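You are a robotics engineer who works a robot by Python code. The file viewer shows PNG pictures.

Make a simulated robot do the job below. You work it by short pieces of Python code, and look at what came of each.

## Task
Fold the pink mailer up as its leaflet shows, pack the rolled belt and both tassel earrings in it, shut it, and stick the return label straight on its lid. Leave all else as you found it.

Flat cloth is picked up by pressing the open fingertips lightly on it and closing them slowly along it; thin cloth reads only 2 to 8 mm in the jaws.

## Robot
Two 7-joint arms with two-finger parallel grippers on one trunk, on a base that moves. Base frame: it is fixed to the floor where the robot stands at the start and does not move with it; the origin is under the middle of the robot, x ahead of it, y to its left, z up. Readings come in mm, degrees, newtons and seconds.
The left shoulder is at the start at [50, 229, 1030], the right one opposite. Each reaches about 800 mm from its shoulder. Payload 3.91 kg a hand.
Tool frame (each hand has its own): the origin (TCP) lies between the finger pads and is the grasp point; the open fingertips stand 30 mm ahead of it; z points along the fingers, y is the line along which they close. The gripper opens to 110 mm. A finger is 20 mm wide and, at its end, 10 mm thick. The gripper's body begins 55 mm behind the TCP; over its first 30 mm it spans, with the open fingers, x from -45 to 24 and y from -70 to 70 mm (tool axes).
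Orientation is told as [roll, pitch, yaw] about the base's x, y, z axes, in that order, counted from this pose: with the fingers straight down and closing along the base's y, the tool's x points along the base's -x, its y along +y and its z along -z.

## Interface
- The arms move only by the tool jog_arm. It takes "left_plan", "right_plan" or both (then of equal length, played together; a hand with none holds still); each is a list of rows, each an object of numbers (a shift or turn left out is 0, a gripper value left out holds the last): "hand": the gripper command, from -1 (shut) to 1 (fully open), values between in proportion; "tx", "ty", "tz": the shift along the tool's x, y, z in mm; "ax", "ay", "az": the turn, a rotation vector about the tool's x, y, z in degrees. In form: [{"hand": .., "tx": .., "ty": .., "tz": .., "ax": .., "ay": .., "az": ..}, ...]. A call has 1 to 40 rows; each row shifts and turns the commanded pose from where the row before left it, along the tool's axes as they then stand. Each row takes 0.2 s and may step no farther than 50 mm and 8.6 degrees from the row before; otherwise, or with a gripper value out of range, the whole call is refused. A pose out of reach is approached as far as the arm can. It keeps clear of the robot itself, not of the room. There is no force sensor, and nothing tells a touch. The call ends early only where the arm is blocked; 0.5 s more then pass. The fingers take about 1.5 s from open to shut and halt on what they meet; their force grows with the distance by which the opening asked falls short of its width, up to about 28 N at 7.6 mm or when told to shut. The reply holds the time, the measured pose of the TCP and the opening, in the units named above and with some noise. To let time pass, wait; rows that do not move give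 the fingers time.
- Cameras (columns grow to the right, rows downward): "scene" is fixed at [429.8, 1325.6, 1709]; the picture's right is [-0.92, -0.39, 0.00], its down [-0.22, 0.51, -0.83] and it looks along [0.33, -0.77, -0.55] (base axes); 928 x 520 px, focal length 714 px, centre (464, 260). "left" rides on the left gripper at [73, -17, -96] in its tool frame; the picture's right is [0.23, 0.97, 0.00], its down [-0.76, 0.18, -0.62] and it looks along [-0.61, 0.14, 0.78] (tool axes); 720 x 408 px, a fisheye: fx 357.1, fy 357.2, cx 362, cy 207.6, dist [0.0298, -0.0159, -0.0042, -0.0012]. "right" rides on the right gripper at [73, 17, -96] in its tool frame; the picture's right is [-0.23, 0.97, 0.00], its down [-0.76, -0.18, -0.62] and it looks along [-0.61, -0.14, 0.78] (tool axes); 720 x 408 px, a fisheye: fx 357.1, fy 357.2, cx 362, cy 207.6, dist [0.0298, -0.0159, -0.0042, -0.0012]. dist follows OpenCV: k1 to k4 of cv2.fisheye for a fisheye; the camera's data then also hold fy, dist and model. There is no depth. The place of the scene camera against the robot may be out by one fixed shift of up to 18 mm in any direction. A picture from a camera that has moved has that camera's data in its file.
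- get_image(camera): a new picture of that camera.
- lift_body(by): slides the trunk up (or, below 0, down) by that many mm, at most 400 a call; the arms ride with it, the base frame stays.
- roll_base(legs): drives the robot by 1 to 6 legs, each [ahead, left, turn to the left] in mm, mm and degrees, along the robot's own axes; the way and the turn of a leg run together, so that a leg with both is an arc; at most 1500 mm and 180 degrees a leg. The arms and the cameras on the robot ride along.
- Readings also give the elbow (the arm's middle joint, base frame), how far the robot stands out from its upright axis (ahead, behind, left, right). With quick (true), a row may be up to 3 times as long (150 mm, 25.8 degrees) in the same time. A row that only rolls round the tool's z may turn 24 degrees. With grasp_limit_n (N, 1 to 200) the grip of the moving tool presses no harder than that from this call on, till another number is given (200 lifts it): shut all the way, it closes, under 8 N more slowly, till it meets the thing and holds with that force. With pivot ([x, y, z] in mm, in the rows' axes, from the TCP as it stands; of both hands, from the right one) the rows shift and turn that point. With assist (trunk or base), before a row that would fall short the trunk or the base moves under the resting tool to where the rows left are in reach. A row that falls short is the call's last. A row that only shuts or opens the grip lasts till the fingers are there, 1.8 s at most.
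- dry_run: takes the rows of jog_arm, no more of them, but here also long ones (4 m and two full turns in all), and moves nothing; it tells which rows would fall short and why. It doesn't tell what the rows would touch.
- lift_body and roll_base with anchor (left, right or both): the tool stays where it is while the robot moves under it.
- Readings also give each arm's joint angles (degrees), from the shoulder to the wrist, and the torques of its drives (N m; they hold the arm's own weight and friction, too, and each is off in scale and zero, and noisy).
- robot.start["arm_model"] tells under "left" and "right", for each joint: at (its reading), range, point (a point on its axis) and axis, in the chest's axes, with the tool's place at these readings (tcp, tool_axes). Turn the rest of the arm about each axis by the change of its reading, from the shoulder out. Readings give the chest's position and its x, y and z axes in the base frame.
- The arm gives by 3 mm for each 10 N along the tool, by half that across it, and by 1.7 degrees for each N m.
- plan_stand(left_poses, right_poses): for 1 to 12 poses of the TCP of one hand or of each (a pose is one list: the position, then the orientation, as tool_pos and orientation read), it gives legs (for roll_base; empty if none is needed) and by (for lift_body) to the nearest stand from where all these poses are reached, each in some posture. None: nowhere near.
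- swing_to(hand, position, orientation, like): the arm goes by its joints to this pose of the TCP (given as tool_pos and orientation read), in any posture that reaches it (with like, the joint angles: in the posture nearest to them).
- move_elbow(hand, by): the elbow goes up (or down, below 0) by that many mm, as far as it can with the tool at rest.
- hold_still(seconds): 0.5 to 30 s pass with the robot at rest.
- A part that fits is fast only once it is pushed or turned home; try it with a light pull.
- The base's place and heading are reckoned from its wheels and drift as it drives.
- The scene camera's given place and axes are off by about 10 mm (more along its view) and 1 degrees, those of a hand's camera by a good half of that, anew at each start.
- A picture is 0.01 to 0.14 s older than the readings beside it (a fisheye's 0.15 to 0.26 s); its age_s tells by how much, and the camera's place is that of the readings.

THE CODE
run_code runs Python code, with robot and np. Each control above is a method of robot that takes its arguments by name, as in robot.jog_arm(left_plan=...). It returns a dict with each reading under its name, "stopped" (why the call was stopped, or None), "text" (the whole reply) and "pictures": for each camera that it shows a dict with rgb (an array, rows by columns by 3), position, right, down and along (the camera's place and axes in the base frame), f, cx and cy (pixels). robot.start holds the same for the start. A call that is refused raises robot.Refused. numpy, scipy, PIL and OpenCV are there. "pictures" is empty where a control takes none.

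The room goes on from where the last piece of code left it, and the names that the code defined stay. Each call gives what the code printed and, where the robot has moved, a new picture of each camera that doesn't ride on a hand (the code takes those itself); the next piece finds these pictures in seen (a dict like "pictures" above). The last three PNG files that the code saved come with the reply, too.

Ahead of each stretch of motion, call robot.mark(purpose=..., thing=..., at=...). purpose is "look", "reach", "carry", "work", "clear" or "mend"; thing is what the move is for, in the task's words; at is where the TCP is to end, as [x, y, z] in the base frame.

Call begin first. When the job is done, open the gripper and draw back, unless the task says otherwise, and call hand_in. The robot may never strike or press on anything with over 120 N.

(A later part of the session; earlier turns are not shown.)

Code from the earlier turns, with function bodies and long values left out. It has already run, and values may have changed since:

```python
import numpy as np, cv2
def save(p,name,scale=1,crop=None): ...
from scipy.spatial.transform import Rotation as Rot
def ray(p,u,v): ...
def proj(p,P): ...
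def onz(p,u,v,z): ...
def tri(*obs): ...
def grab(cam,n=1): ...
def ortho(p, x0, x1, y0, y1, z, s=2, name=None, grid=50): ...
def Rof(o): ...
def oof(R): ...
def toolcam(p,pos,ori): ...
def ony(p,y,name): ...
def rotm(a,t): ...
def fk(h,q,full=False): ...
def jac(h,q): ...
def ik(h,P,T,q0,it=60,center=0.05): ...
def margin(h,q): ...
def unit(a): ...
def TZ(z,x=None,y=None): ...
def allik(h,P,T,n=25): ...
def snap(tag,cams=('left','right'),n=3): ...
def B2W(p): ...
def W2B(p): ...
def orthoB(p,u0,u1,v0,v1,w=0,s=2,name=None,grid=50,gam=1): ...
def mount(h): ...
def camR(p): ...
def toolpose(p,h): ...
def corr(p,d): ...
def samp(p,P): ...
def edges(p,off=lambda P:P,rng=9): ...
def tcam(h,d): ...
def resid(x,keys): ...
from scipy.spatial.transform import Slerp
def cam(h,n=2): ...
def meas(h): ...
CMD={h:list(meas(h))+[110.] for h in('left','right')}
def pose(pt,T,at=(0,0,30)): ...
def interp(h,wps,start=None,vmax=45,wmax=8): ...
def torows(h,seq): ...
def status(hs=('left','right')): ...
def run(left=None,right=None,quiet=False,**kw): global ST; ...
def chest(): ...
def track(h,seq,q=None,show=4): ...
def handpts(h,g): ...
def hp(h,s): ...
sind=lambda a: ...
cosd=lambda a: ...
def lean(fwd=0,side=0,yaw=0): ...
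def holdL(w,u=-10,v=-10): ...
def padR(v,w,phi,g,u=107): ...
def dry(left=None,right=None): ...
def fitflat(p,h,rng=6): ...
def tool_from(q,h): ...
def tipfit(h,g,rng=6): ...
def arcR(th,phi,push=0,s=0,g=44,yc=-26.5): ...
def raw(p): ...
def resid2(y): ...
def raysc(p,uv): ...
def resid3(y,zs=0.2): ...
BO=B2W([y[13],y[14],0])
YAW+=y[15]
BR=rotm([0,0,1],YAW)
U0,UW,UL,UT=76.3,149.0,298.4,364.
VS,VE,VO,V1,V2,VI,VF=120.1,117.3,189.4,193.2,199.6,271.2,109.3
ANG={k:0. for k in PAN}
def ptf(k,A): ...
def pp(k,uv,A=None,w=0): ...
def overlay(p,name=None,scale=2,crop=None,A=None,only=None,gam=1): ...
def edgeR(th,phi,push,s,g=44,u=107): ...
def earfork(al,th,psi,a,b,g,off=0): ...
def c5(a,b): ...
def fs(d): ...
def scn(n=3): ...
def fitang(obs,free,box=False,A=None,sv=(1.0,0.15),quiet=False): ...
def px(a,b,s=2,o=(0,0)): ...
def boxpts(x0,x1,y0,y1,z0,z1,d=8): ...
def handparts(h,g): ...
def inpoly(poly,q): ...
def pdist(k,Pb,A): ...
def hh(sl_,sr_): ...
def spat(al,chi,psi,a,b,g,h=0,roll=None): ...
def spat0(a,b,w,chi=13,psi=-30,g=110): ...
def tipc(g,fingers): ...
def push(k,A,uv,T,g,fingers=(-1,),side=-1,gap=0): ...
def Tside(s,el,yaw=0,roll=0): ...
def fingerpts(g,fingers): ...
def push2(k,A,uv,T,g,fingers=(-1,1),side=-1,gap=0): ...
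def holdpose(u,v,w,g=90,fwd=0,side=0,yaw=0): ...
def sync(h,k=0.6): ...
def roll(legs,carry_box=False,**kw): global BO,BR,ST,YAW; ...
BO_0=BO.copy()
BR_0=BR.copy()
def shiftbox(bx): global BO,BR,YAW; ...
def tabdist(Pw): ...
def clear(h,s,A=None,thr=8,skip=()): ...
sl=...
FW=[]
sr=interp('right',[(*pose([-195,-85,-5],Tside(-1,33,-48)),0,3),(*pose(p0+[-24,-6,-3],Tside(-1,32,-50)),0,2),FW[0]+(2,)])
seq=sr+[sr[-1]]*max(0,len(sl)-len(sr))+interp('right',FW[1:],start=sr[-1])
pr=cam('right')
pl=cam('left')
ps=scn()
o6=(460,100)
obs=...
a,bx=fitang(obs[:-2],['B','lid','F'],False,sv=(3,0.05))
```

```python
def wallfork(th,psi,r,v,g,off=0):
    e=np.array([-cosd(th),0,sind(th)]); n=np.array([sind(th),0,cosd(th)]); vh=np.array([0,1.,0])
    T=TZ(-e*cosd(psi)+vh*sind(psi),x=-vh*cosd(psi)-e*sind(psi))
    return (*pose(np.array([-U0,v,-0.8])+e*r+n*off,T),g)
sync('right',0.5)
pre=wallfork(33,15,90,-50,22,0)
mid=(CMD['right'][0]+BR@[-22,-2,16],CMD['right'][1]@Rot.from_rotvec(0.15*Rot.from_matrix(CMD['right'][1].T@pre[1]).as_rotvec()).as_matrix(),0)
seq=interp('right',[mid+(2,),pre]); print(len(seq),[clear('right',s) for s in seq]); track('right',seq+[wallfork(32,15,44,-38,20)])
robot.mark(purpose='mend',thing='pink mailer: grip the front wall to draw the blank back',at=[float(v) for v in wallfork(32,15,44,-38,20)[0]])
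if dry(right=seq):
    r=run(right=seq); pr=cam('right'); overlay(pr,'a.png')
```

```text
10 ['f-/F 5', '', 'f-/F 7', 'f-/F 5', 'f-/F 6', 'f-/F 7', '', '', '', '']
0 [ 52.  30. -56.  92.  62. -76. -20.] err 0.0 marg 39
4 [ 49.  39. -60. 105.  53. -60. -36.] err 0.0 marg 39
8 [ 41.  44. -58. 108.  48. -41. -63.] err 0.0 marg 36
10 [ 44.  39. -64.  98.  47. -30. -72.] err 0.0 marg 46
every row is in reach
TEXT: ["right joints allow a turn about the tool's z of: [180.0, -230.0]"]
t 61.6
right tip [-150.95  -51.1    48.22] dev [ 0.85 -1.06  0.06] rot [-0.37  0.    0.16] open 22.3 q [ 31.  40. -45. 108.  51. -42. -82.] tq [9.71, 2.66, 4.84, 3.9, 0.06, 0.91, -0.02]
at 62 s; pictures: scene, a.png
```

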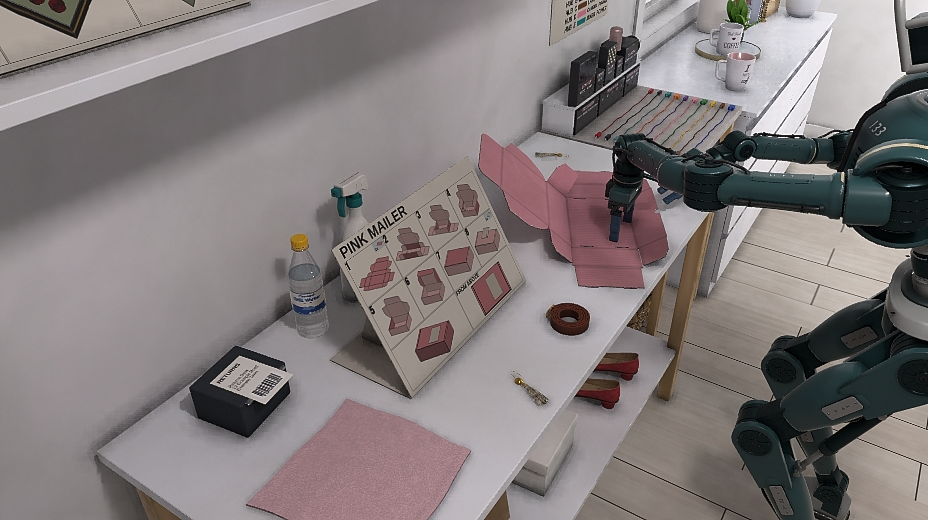

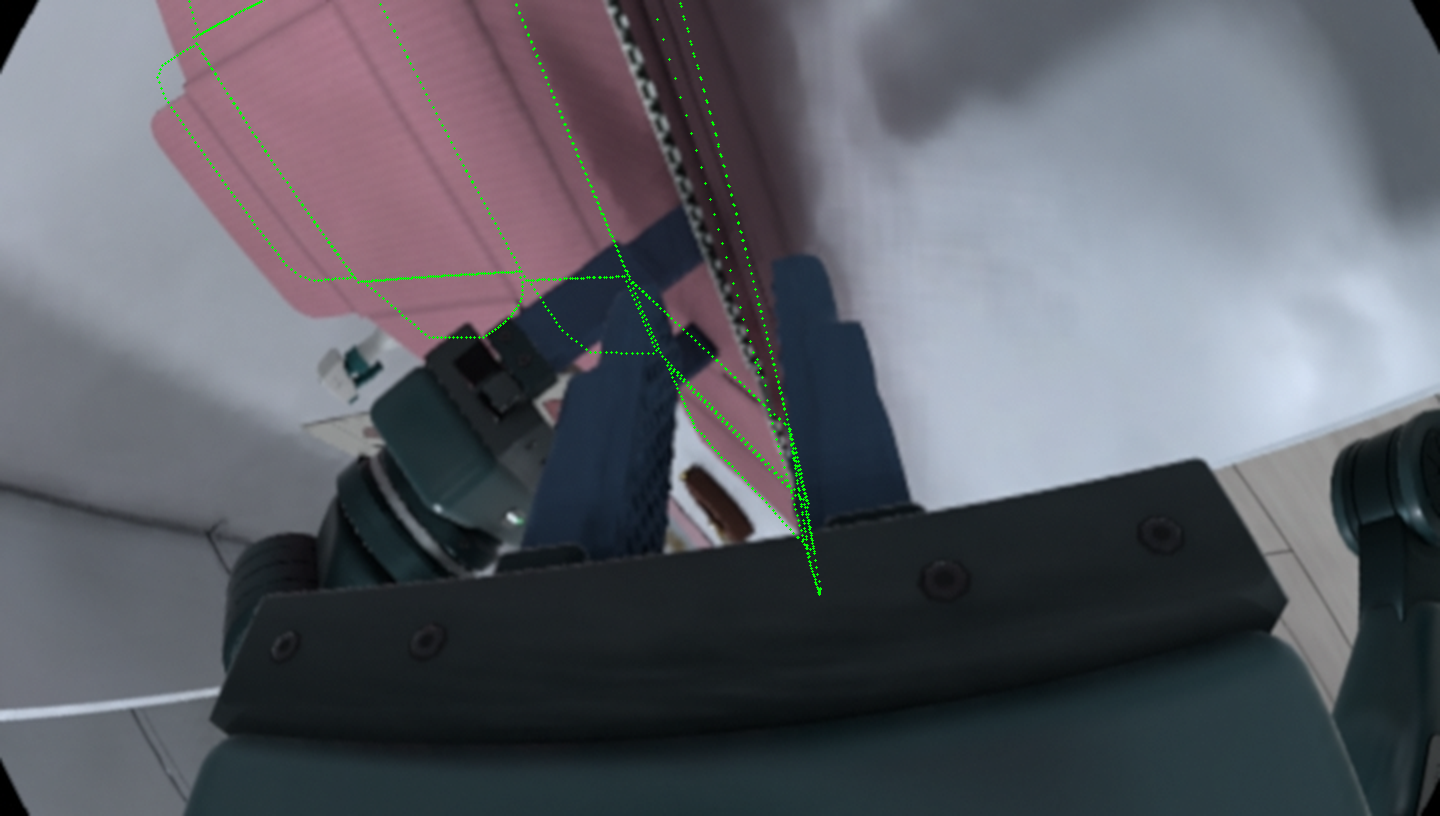

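```python
pr=cam('right'); pl=cam('left'); ps=scn(); print(pr['age_s'])
overlay(pr,'a.png'); overlay(pl,'b.png'); overlay(ps,'c.png',4,(460,100,730,320))
```

```text
0.221
at 62 s; pictures: a.png, b.png, c.png
```

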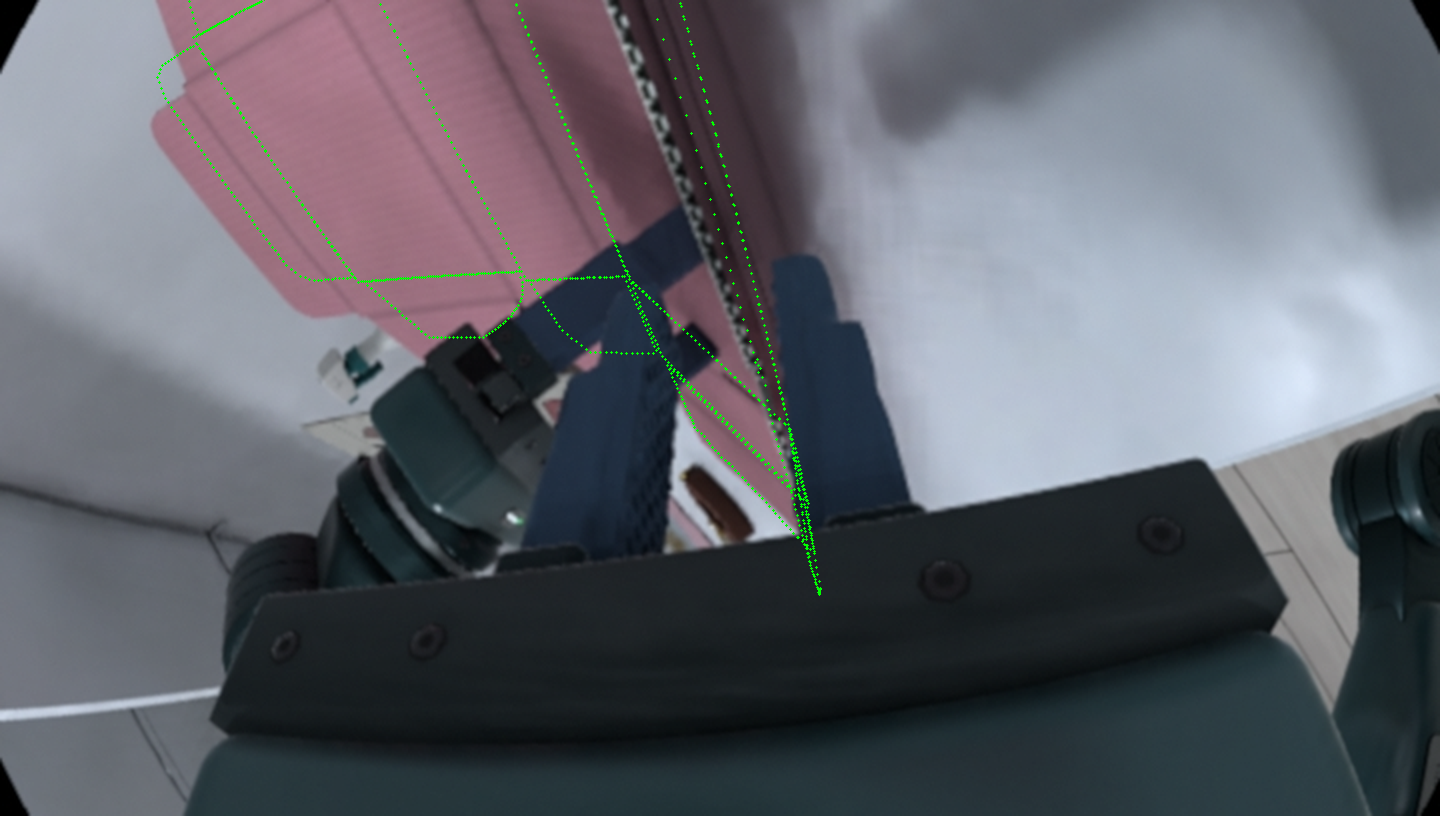

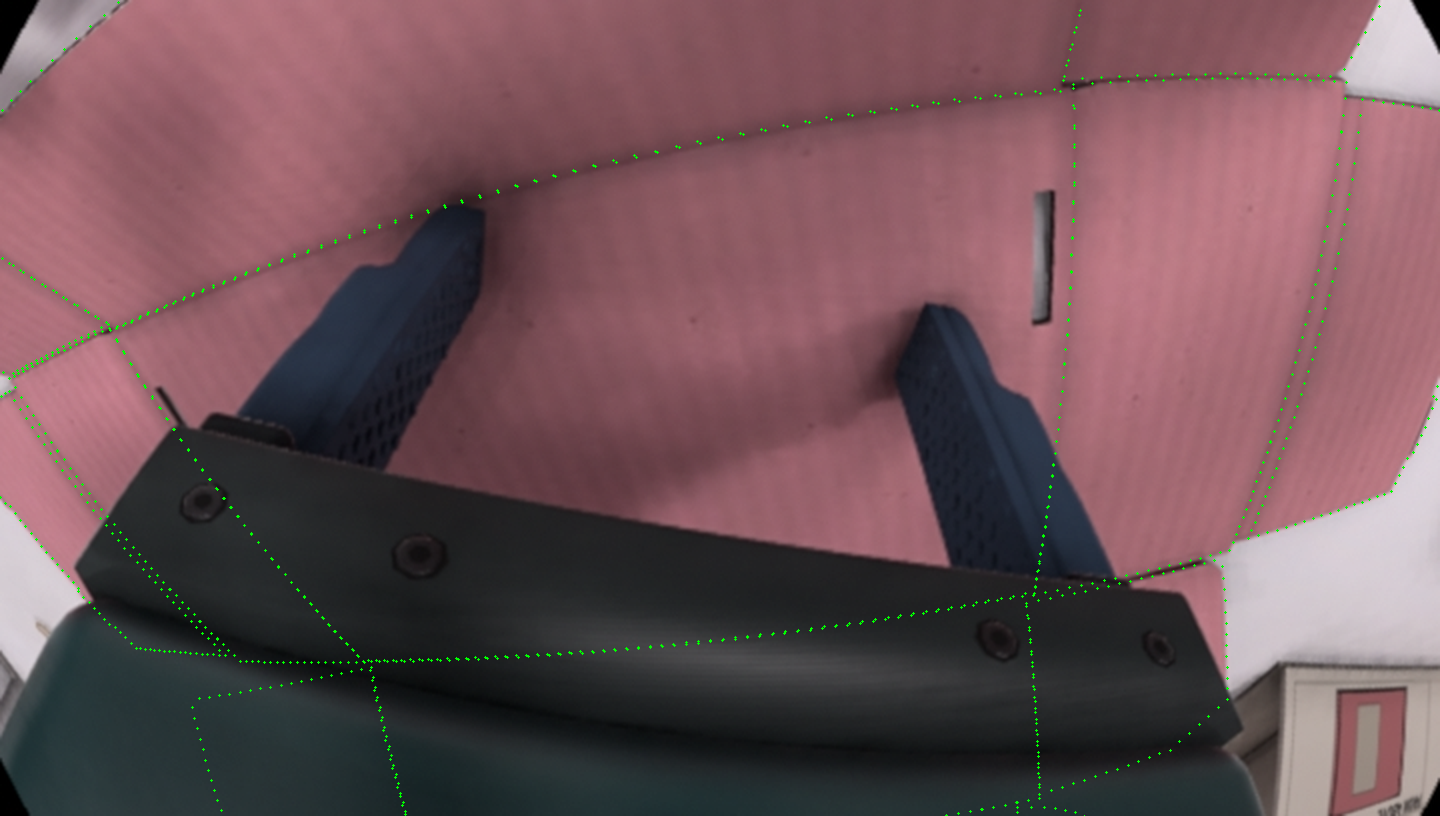

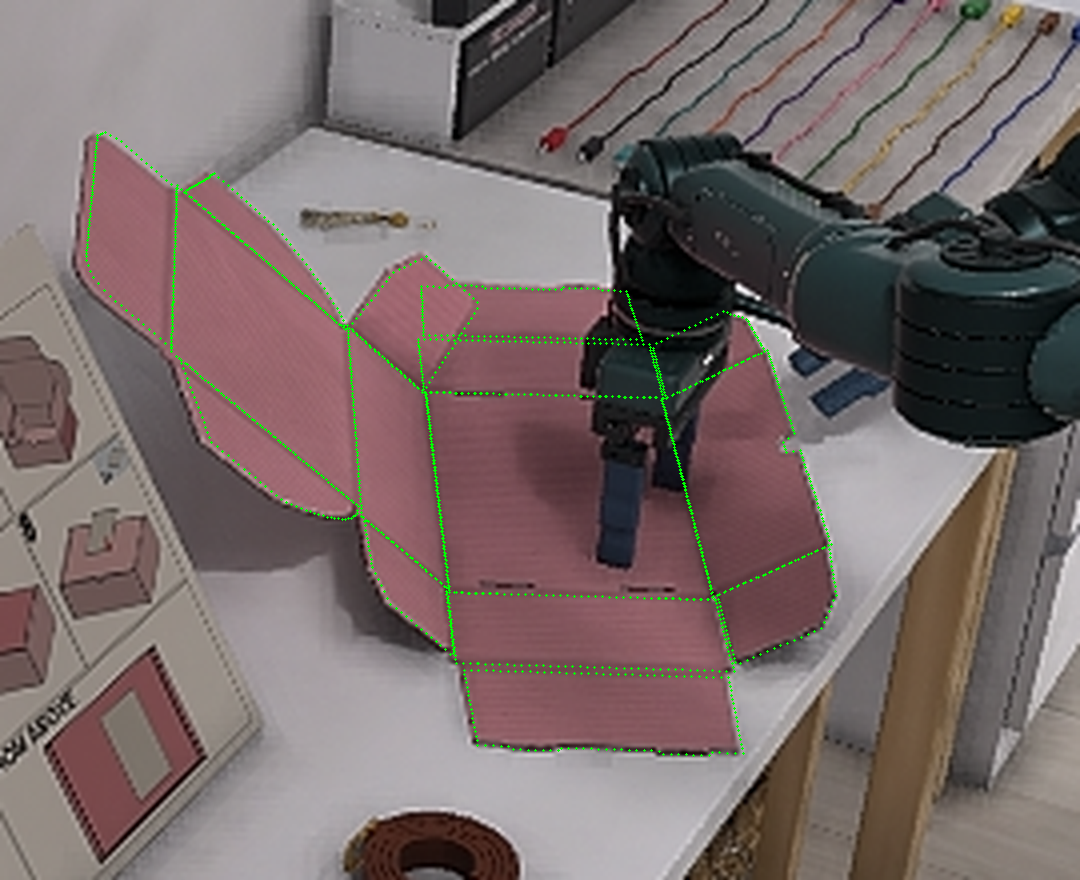

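```python
_run=run
def run(left=None,right=None,settle=1,**kw):
    f=lambda s:(list(s)+[s[-1]]*settle if s else None)
    n=max(len(s) for s in(left,right) if s); g=lambda s:(list(s)+[s[-1]]*(n-len(s)) if s else None)
    return _run(f(g(left)),f(g(right)),**kw)
sync('right',0.5)
g1=wallfork(31.6,15,45,-38,20,1.5); g2=wallfork(31.6,15,45,-38,0,0.3)
r=run(right=interp('right',[g1+(3,),g2+(2,)]),settle=2)
BOa,YAWa=BO.copy(),YAW; BOb=BO_0+BR_0@[-128,0,0]; YAWb=-10.7
def setbox(o,yaw):
    global BO,BR,YAW
    BO=np.array(o,float); YAW=yaw; BR=rotm([0,0,1],YAW)
N=12; sr=[]; boxes=[]
for i in range(1,N+1):
    t=i/N; t=t*t*(3-2*t); setbox(BOa+(BOb-BOa)*t,YAWa+(YAWb-YAWa)*t); th=31.6+(80-31.6)*t
    sr.append(wallfork(th,15,45,-38,0,0.3)); boxes.append((BO.copy(),YAW,th))
hold_end=holdpose(30,62,25,90); setbox(BOa,YAWa)
P0,R0_,_=CMD['left']; up=(P0+[0,0,28],R0_,90)
sl=interp('left',[up+(2,)])
for o,yw,th in boxes:
    setbox(o,yw); s=holdpose(30,62,25,90); k=min(1,(len(sl)-1)/9); k=k*k*(3-2*k)
    sl.append((up[0]*(1-k)+s[0]*k,Slerp([0,1],Rot.from_matrix([R0_,hold_end[1]]))(k).as_matrix(),90))
sr=[tuple(CMD['right'])]*2+sr
for a,b,(o,yw,th) in zip(sl[2:],sr[2:],boxes):
    setbox(o,yw); print(round(th),hh(a,b),clear('left',a,{'F':th}),'|',clear('right',b,{'F':th}))
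setbox(BOa,YAWa); sr=interp('right',sr); print(len(sr),len(sl)); dry(sl,sr)
pr=cam('right'); overlay(pr,'a.png')
```

```text
TEXT: ["right joints allow a turn about the tool's z of: [160.0, -240.0]"]
t 63.8
right tip [-113.57  -37.5    24.41] dev [0.83 0.49 1.27] rot [ 0.12 -0.21 -0.04] open 2.5 q [ 32.  32. -48.  99.  48. -38. -84.] tq [9.43, 3.33, 4.23, 3.29, 0.03, 0.23, 0.02]
33 45  | f-/F -1, f+/F -1, body/table 7
35 56  | f-/F -1, f+/F -1
39 70  | f-/F -1, f+/F -1
44 83  | f-/F -1, f+/F -1
50 83  | f-/F -1, f+/F -1
56 81  | f-/F -1, f+/F -1
62 74  | f-/F -1, f+/F -1
67 63  | f-/F -1, f+/F -1
72 53  | f-/F -1, f+/F -1
76 46  | f-/F -1, f+/F -1
79 42  | f-/F -1, f+/F -1
80 41  | f-/F -1, f+/F -1
14 14
every row is in reach
at 64 s; pictures: scene, a.png
```

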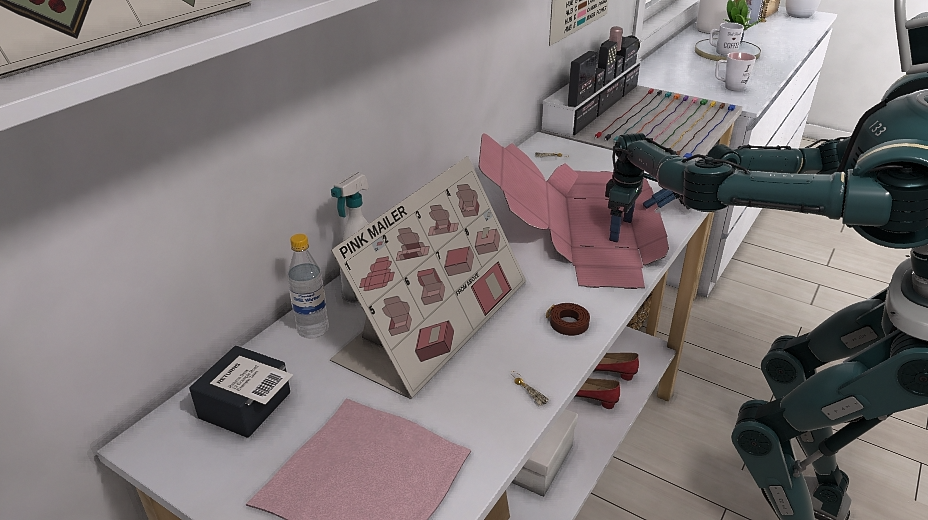

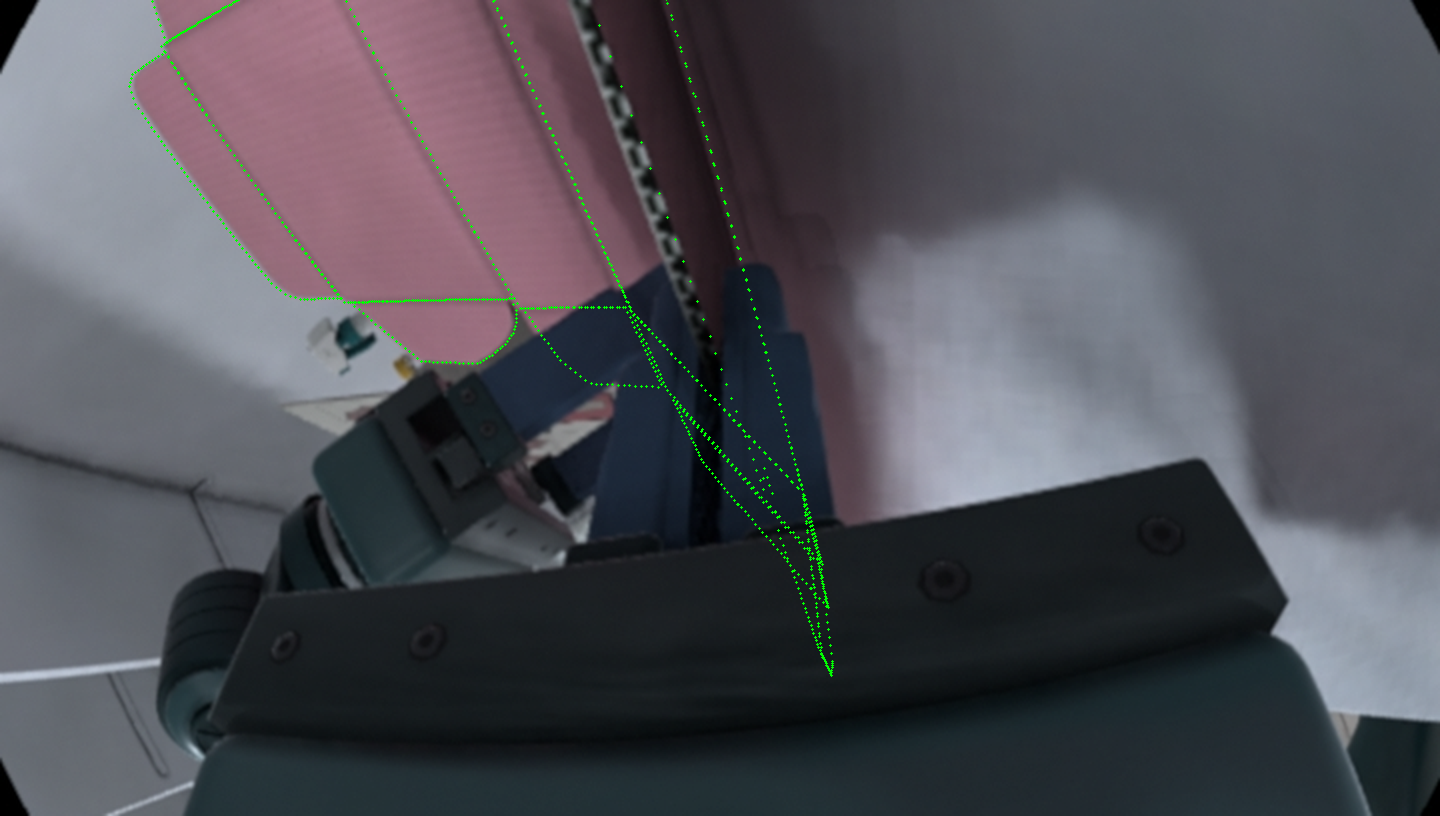

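```python
robot.mark(purpose='mend',thing='pink mailer: draw it back square to the table edge',at=[float(v) for v in sr[-1][0]])
r=run(sl,sr,settle=2); setbox(BOb,YAWb); ANG['F']=80
pr=cam('right'); pl=cam('left'); ps=scn()
overlay(pr,'a.png'); overlay(pl,'b.png'); overlay(ps,'c.png',4,(500,80,770,310))
```

```text
TEXT: ["left joints allow a turn about the tool's z of: [230.0, -110.0]", "right joints allow a turn about the tool's z of: [210.0, -160.0]"]
t 67.1
left tip [-97.89  66.44  30.38] dev [-2.55 -2.54  5.38] rot [0.36 0.24 0.29] open 90.1 q [ 85.  17. -97.  75.  88. -81.  59.] tq [13.83, 0.74, 6.52, 0.35, 0.27, -0.12, 0.02]
right tip [-243.43   39.29   44.52] dev [0.17 1.22 0.97] rot [-0.26  0.    0.08] open 2.5 q [  38.   21.  -46.  117.   47. -104.  -28.] tq [9.27, -0.2, 3.84, 2.62, 0.2, -0.02, 0.15]
at 67 s; pictures: scene, a.png, b.png, c.png
```

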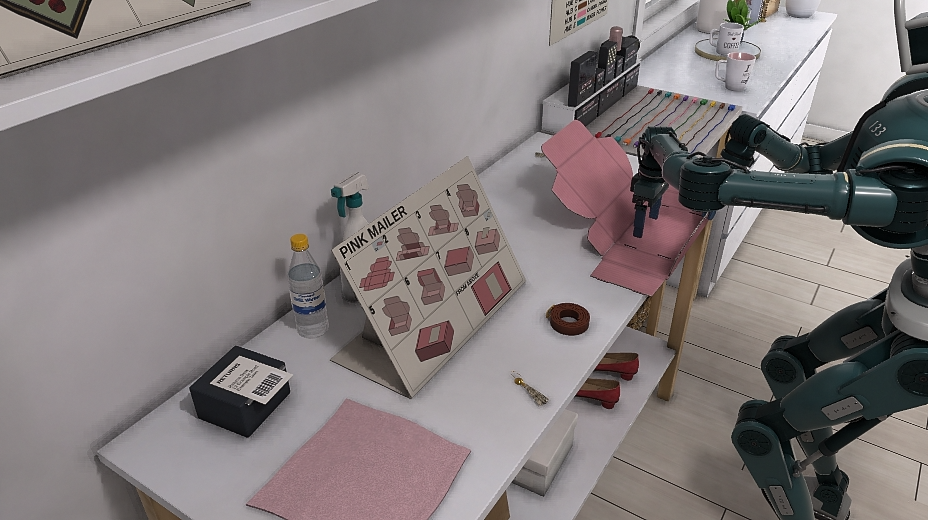

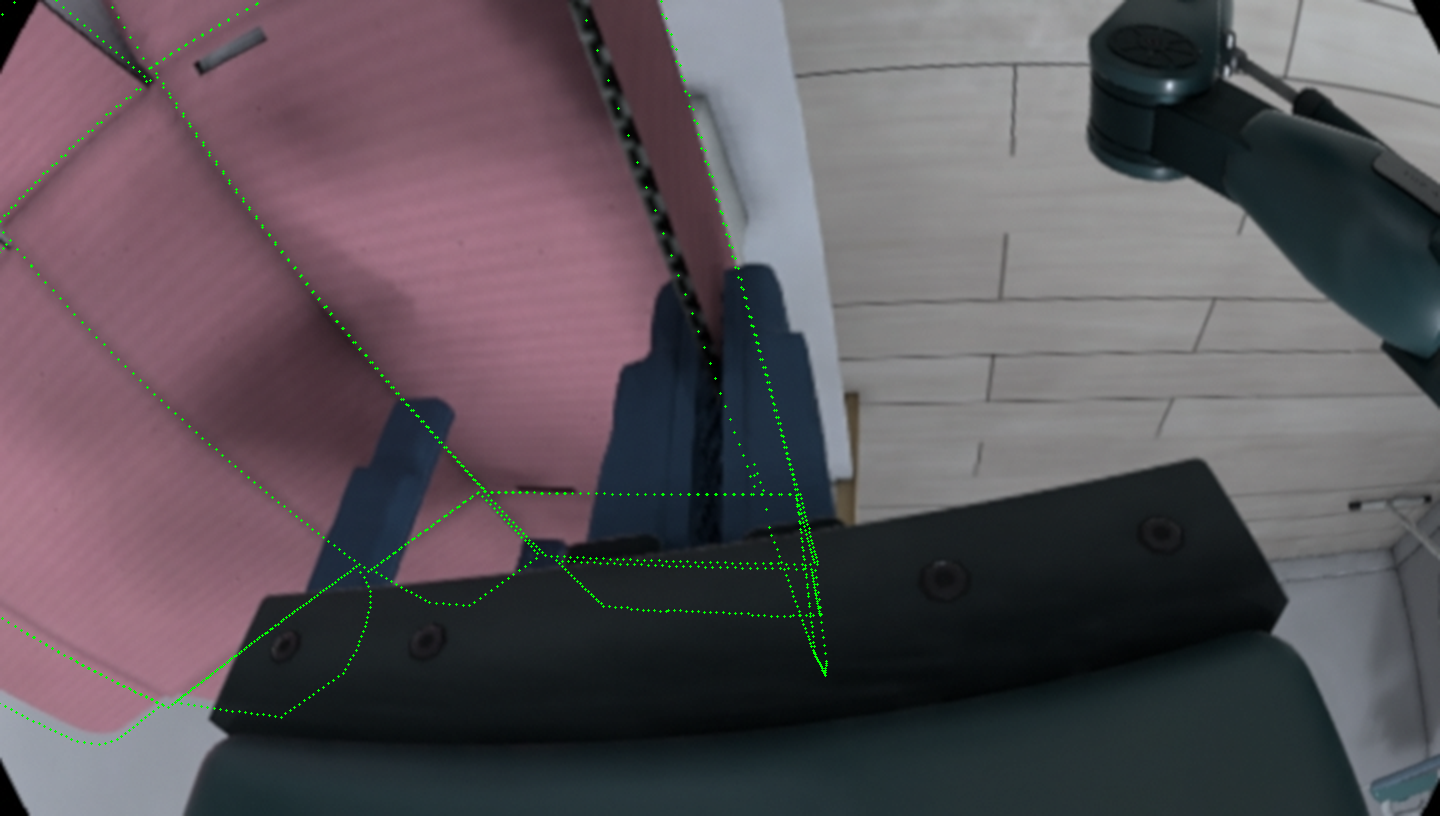

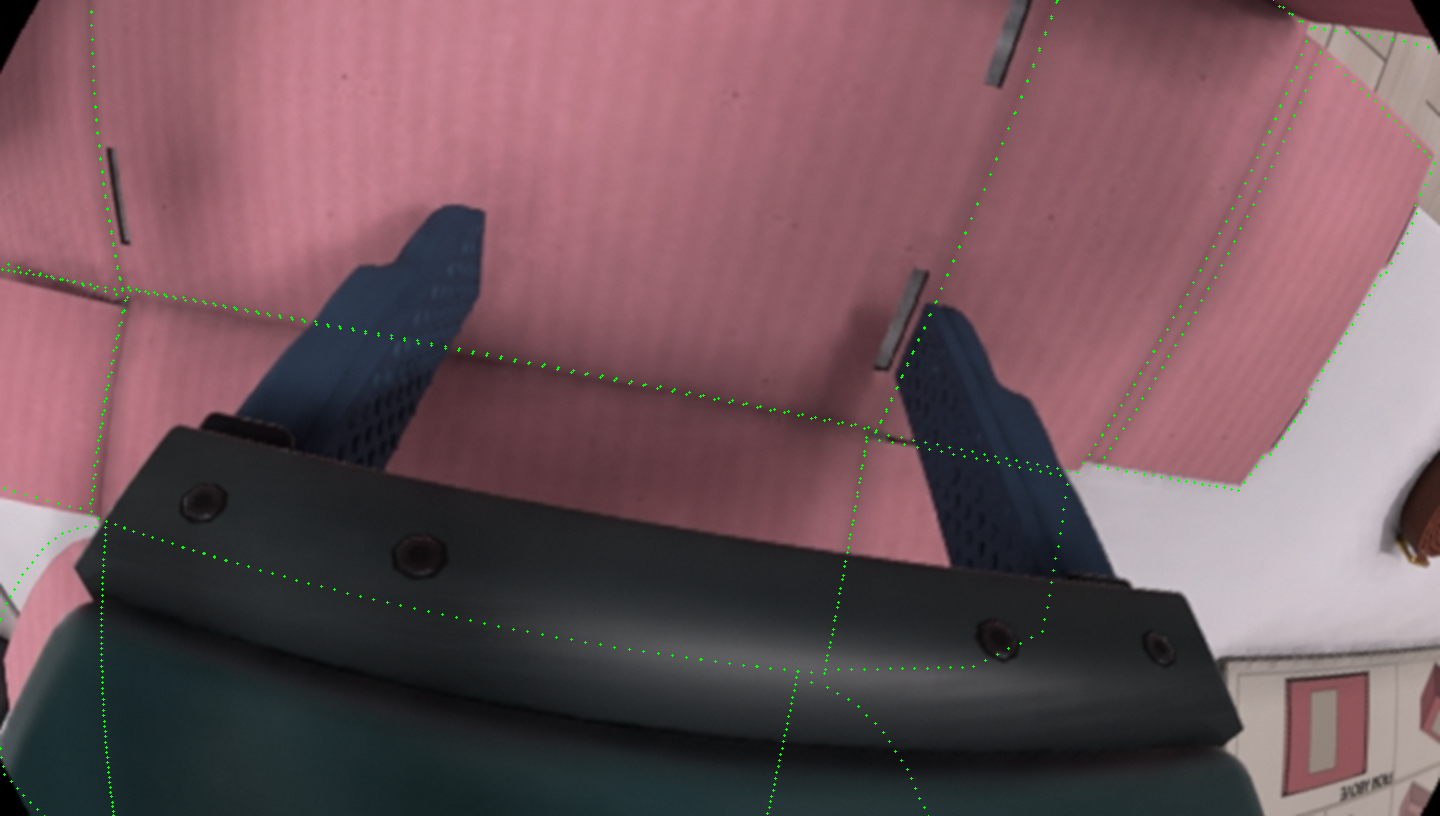

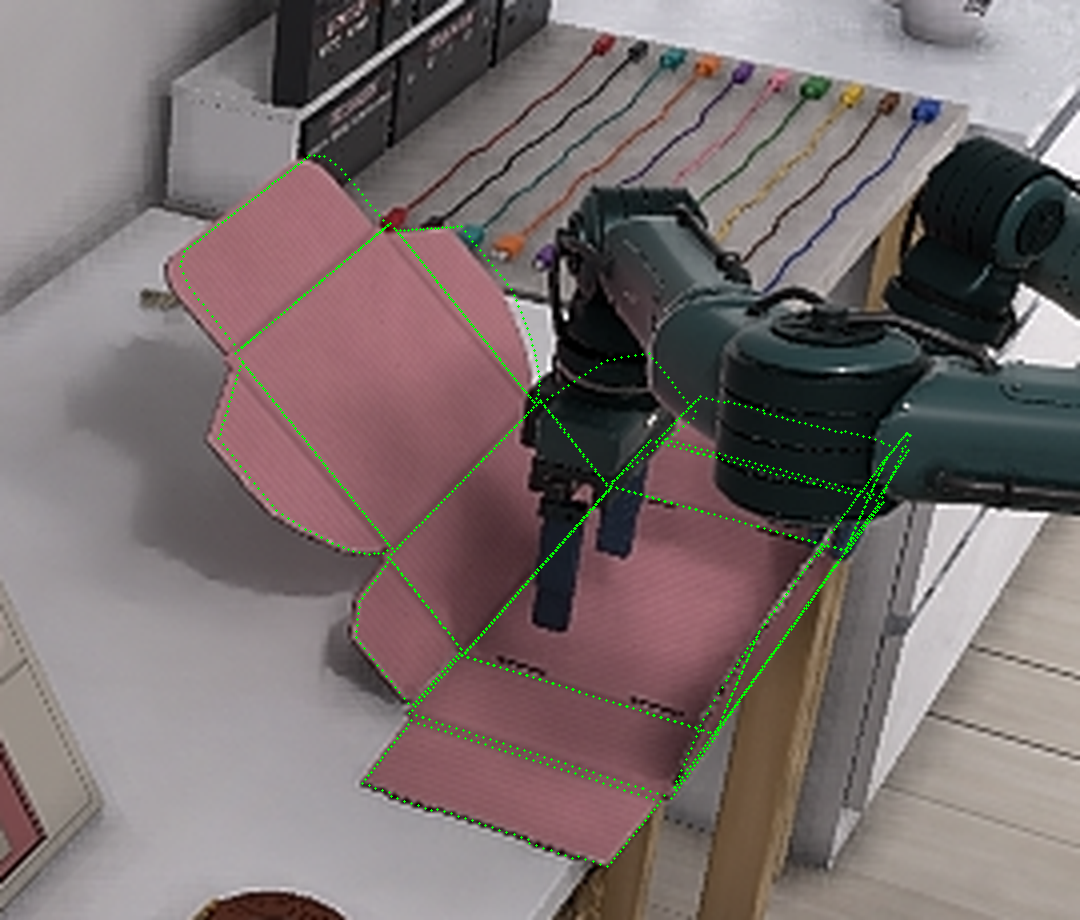

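```python
sync('left',1.0); sync('right',0.5)
obs=[(pl,'base',(24,113.5),px(921,270)),(pl,'base',(56,113.5),px(882,370)),(pl,'base',(-24,113.5),px(993,86)),(pl,'base',(24,-113.5),px(110,149)),(pl,'base',(56,-113.5),px(126,243)),(pl,'iL',(70.5,VI),px(1243,484)),(pl,'iL',(-70.5,VI),px(1435,155))]
a,bx=fitang(obs,[],True,sv=(0.3,0.15)); shiftbox(bx*0.7); ANG['B']=41
sl=interp('left',[holdpose(30,60,6,90)+(2,),holdpose(30,60,-8,90)+(2,)])
def Tfw(th_lean,psi): return BR.T@wallfork(90-th_lean,psi,0,0,0)[1]
FW=[]
for th,r_,v,ln,psi,g in[(82,48,-42,10,20,12),(90,53,-50,9,27,28),(105,55,-55,8,33,45),(122,55,-55,8,35,60),(140,55,-55,8,35,66),(157,55,-55,8,35,66),(170,55,-55,8,35,66),(177,55,-55,8,35,66),(177,55,-55,8,35,66)]:
    s=push2('F',{'F':th},(-U0-r_,v),Tfw(ln,psi),g,(1,)); FW.append(s); print(th,clear('right',s,{'F':th}),hh(sl[-1],s))
sr=[tuple(CMD['right'])]*4+interp('right',FW)
robot.mark(purpose='work',thing='pink mailer: fold the front wall over to set its crease',at=[float(v) for v in sr[-1][0]])
if dry(sl,sr):
    r=run(sl,sr); ANG['F']=176
    pr=cam('right'); pl=cam('left'); overlay(pr,'a.png'); overlay(pl,'b.png')
```

```text
{} box [ 1.96 -0.6   0.97] [0.73 0.7  0.21] 
res [ 1.  -1.2 -0.4  0.2 -0.8  0.4  0.9 -1.7  0.4  0.9 -0.3  0.6 -0.2 -0.5]
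box [ 551.45 -227.7   800.4 ] -10.02
82 f+/F 1 51
90 f+/F 1 59
105 f+/F 1 42
122 f+/F 1 38
140 f+/F 1 41
157 f+/F 1 47
170 f+/F 1 47
177 f+/table 5, f+/base 3, f+/F 1 47
177 f+/table 5, f+/base 3, f+/F 1 47
every row is in reach
TEXT: ["left joints allow a turn about the tool's z of: [230.0, -110.0]", "right joints allow a turn about the tool's z of: [260.0, -120.0]"]
t 70.4
left tip [31.37 58.48  0.29] dev [ 0.94 -1.44  8.29] rot [-0.16 -0.81  0.19] open 89.7 q [ 82.  16. -98.  73.  85. -78.  59.] tq [5.2, 1.11, 1.33, 1.41, 0.61, -0.42, -0.07]
right tip [ 10.19 -54.08  25.11] dev [-3.64  0.48  9.78] rot [0.95 1.98 0.6 ] open 67.7 q [ 38.  22. -34.  90.  66. -86. -56.] tq [6.72, 3.62, 1.02, -1.84, -3.41, 1.67, -0.61]
at 71 s; pictures: scene, a.png, b.png
```

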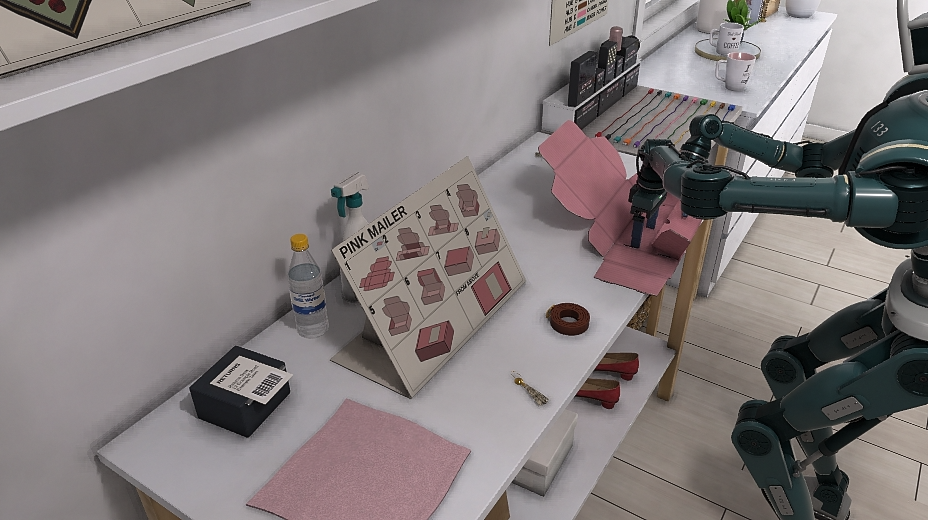

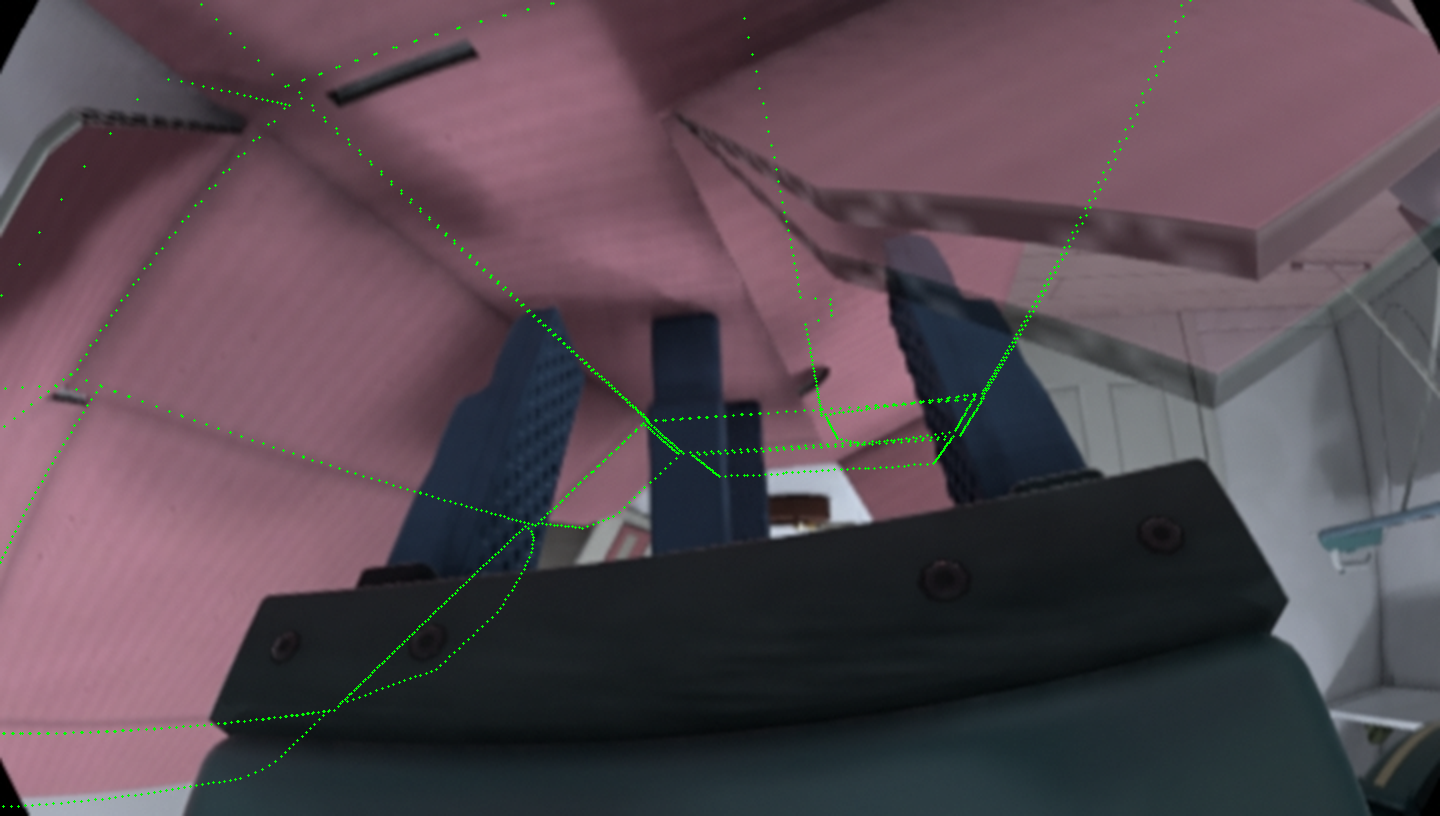

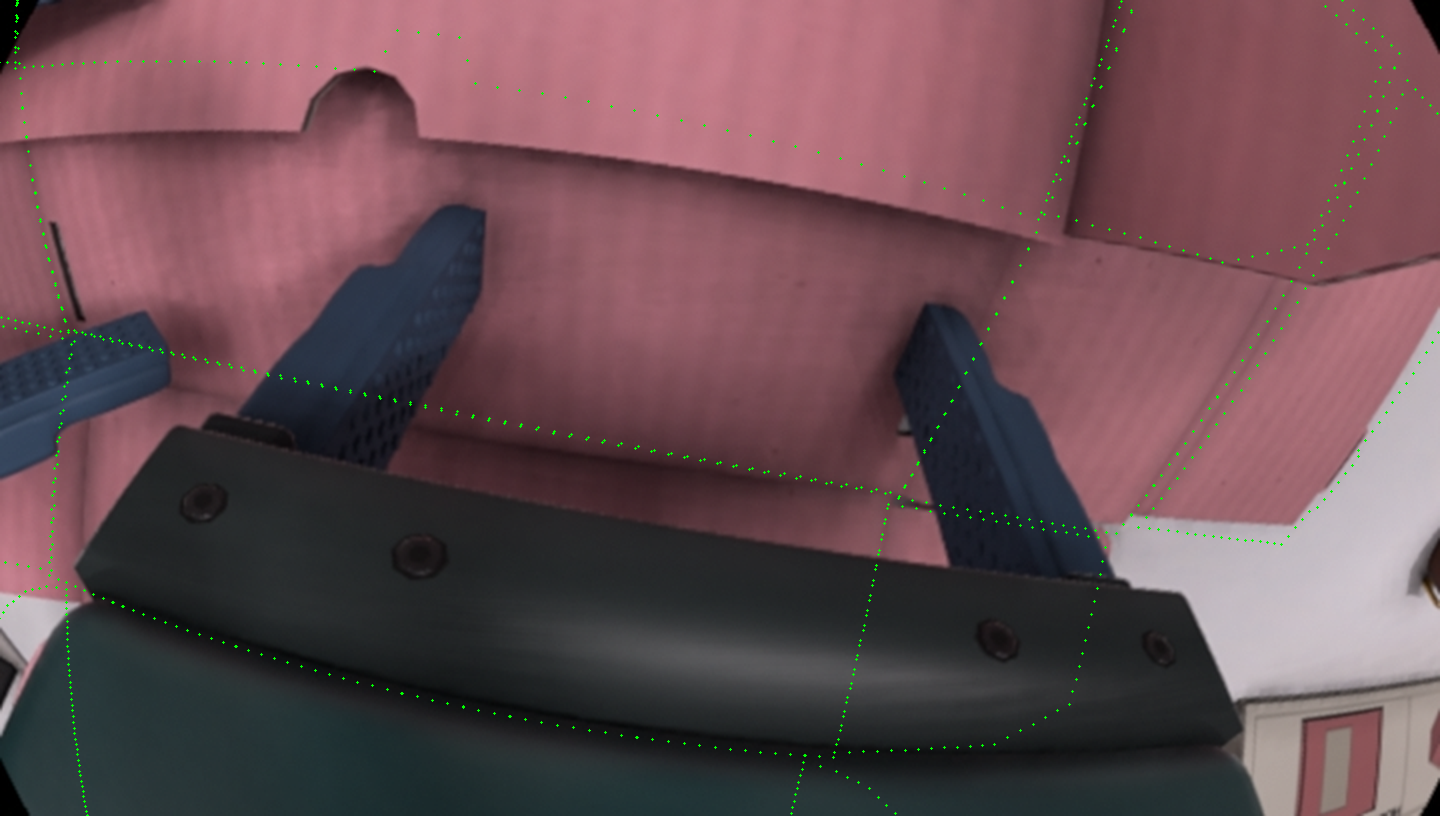

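```python
ps=scn(); overlay(ps,'c.png',5,(570,160,740,310),only=['base'])
FW=[push2('F',{'F':th},(-U0-r_,v),Tfw(ln,psi),g,(1,),gap=gp) for th,r_,v,ln,psi,g,gp in[(160,55,-55,8,35,66,0),(140,55,-55,8,35,66,0),(118,55,-55,8,35,66,0),(98,55,-55,10,35,66,0),(80,56,-55,14,35,66,0),(65,58,-55,18,35,66,0),(55,60,-55,22,35,66,2)]]
sr=interp('right',FW)
robot.mark(purpose='clear',thing='pink mailer: front wall',at=[float(v) for v in sr[-1][0]])
if dry(right=sr):
    r=run(right=sr,settle=2); ANG['F']=75; status(['left'])
    pr=cam('right'); pl=cam('left'); ps=scn(); overlay(pr,'a.png'); overlay(pl,'b.png'); overlay(ps,'d.png',4,(500,80,770,310))
```

```text
every row is in reach
TEXT: ["right joints allow a turn about the tool's z of: [140.0, -140.0]"]
t 73.5
right tip [-84.91 -53.15  53.88] dev [ 0.58  1.74 -2.06] rot [ 0.29  0.17 -0.07] open 65.9 q [ 21.  32. -32. 126.  53. -80. -45.] tq [8.59, 1.91, 3.68, 3.96, 0.14, 0.75, -0.05]
left tip [30.29 57.59 -0.13] dev [ 0.05 -2.39  7.87] rot [-0.04 -0.45  0.03] open 89.7 q [ 82.  16. -98.  73.  85. -78.  59.] tq [5.12, 1.02, 1.05, 0.63, 0.13, 0.07, -0.12]
at 73 s; pictures: scene, a.png, b.png, d.png
```

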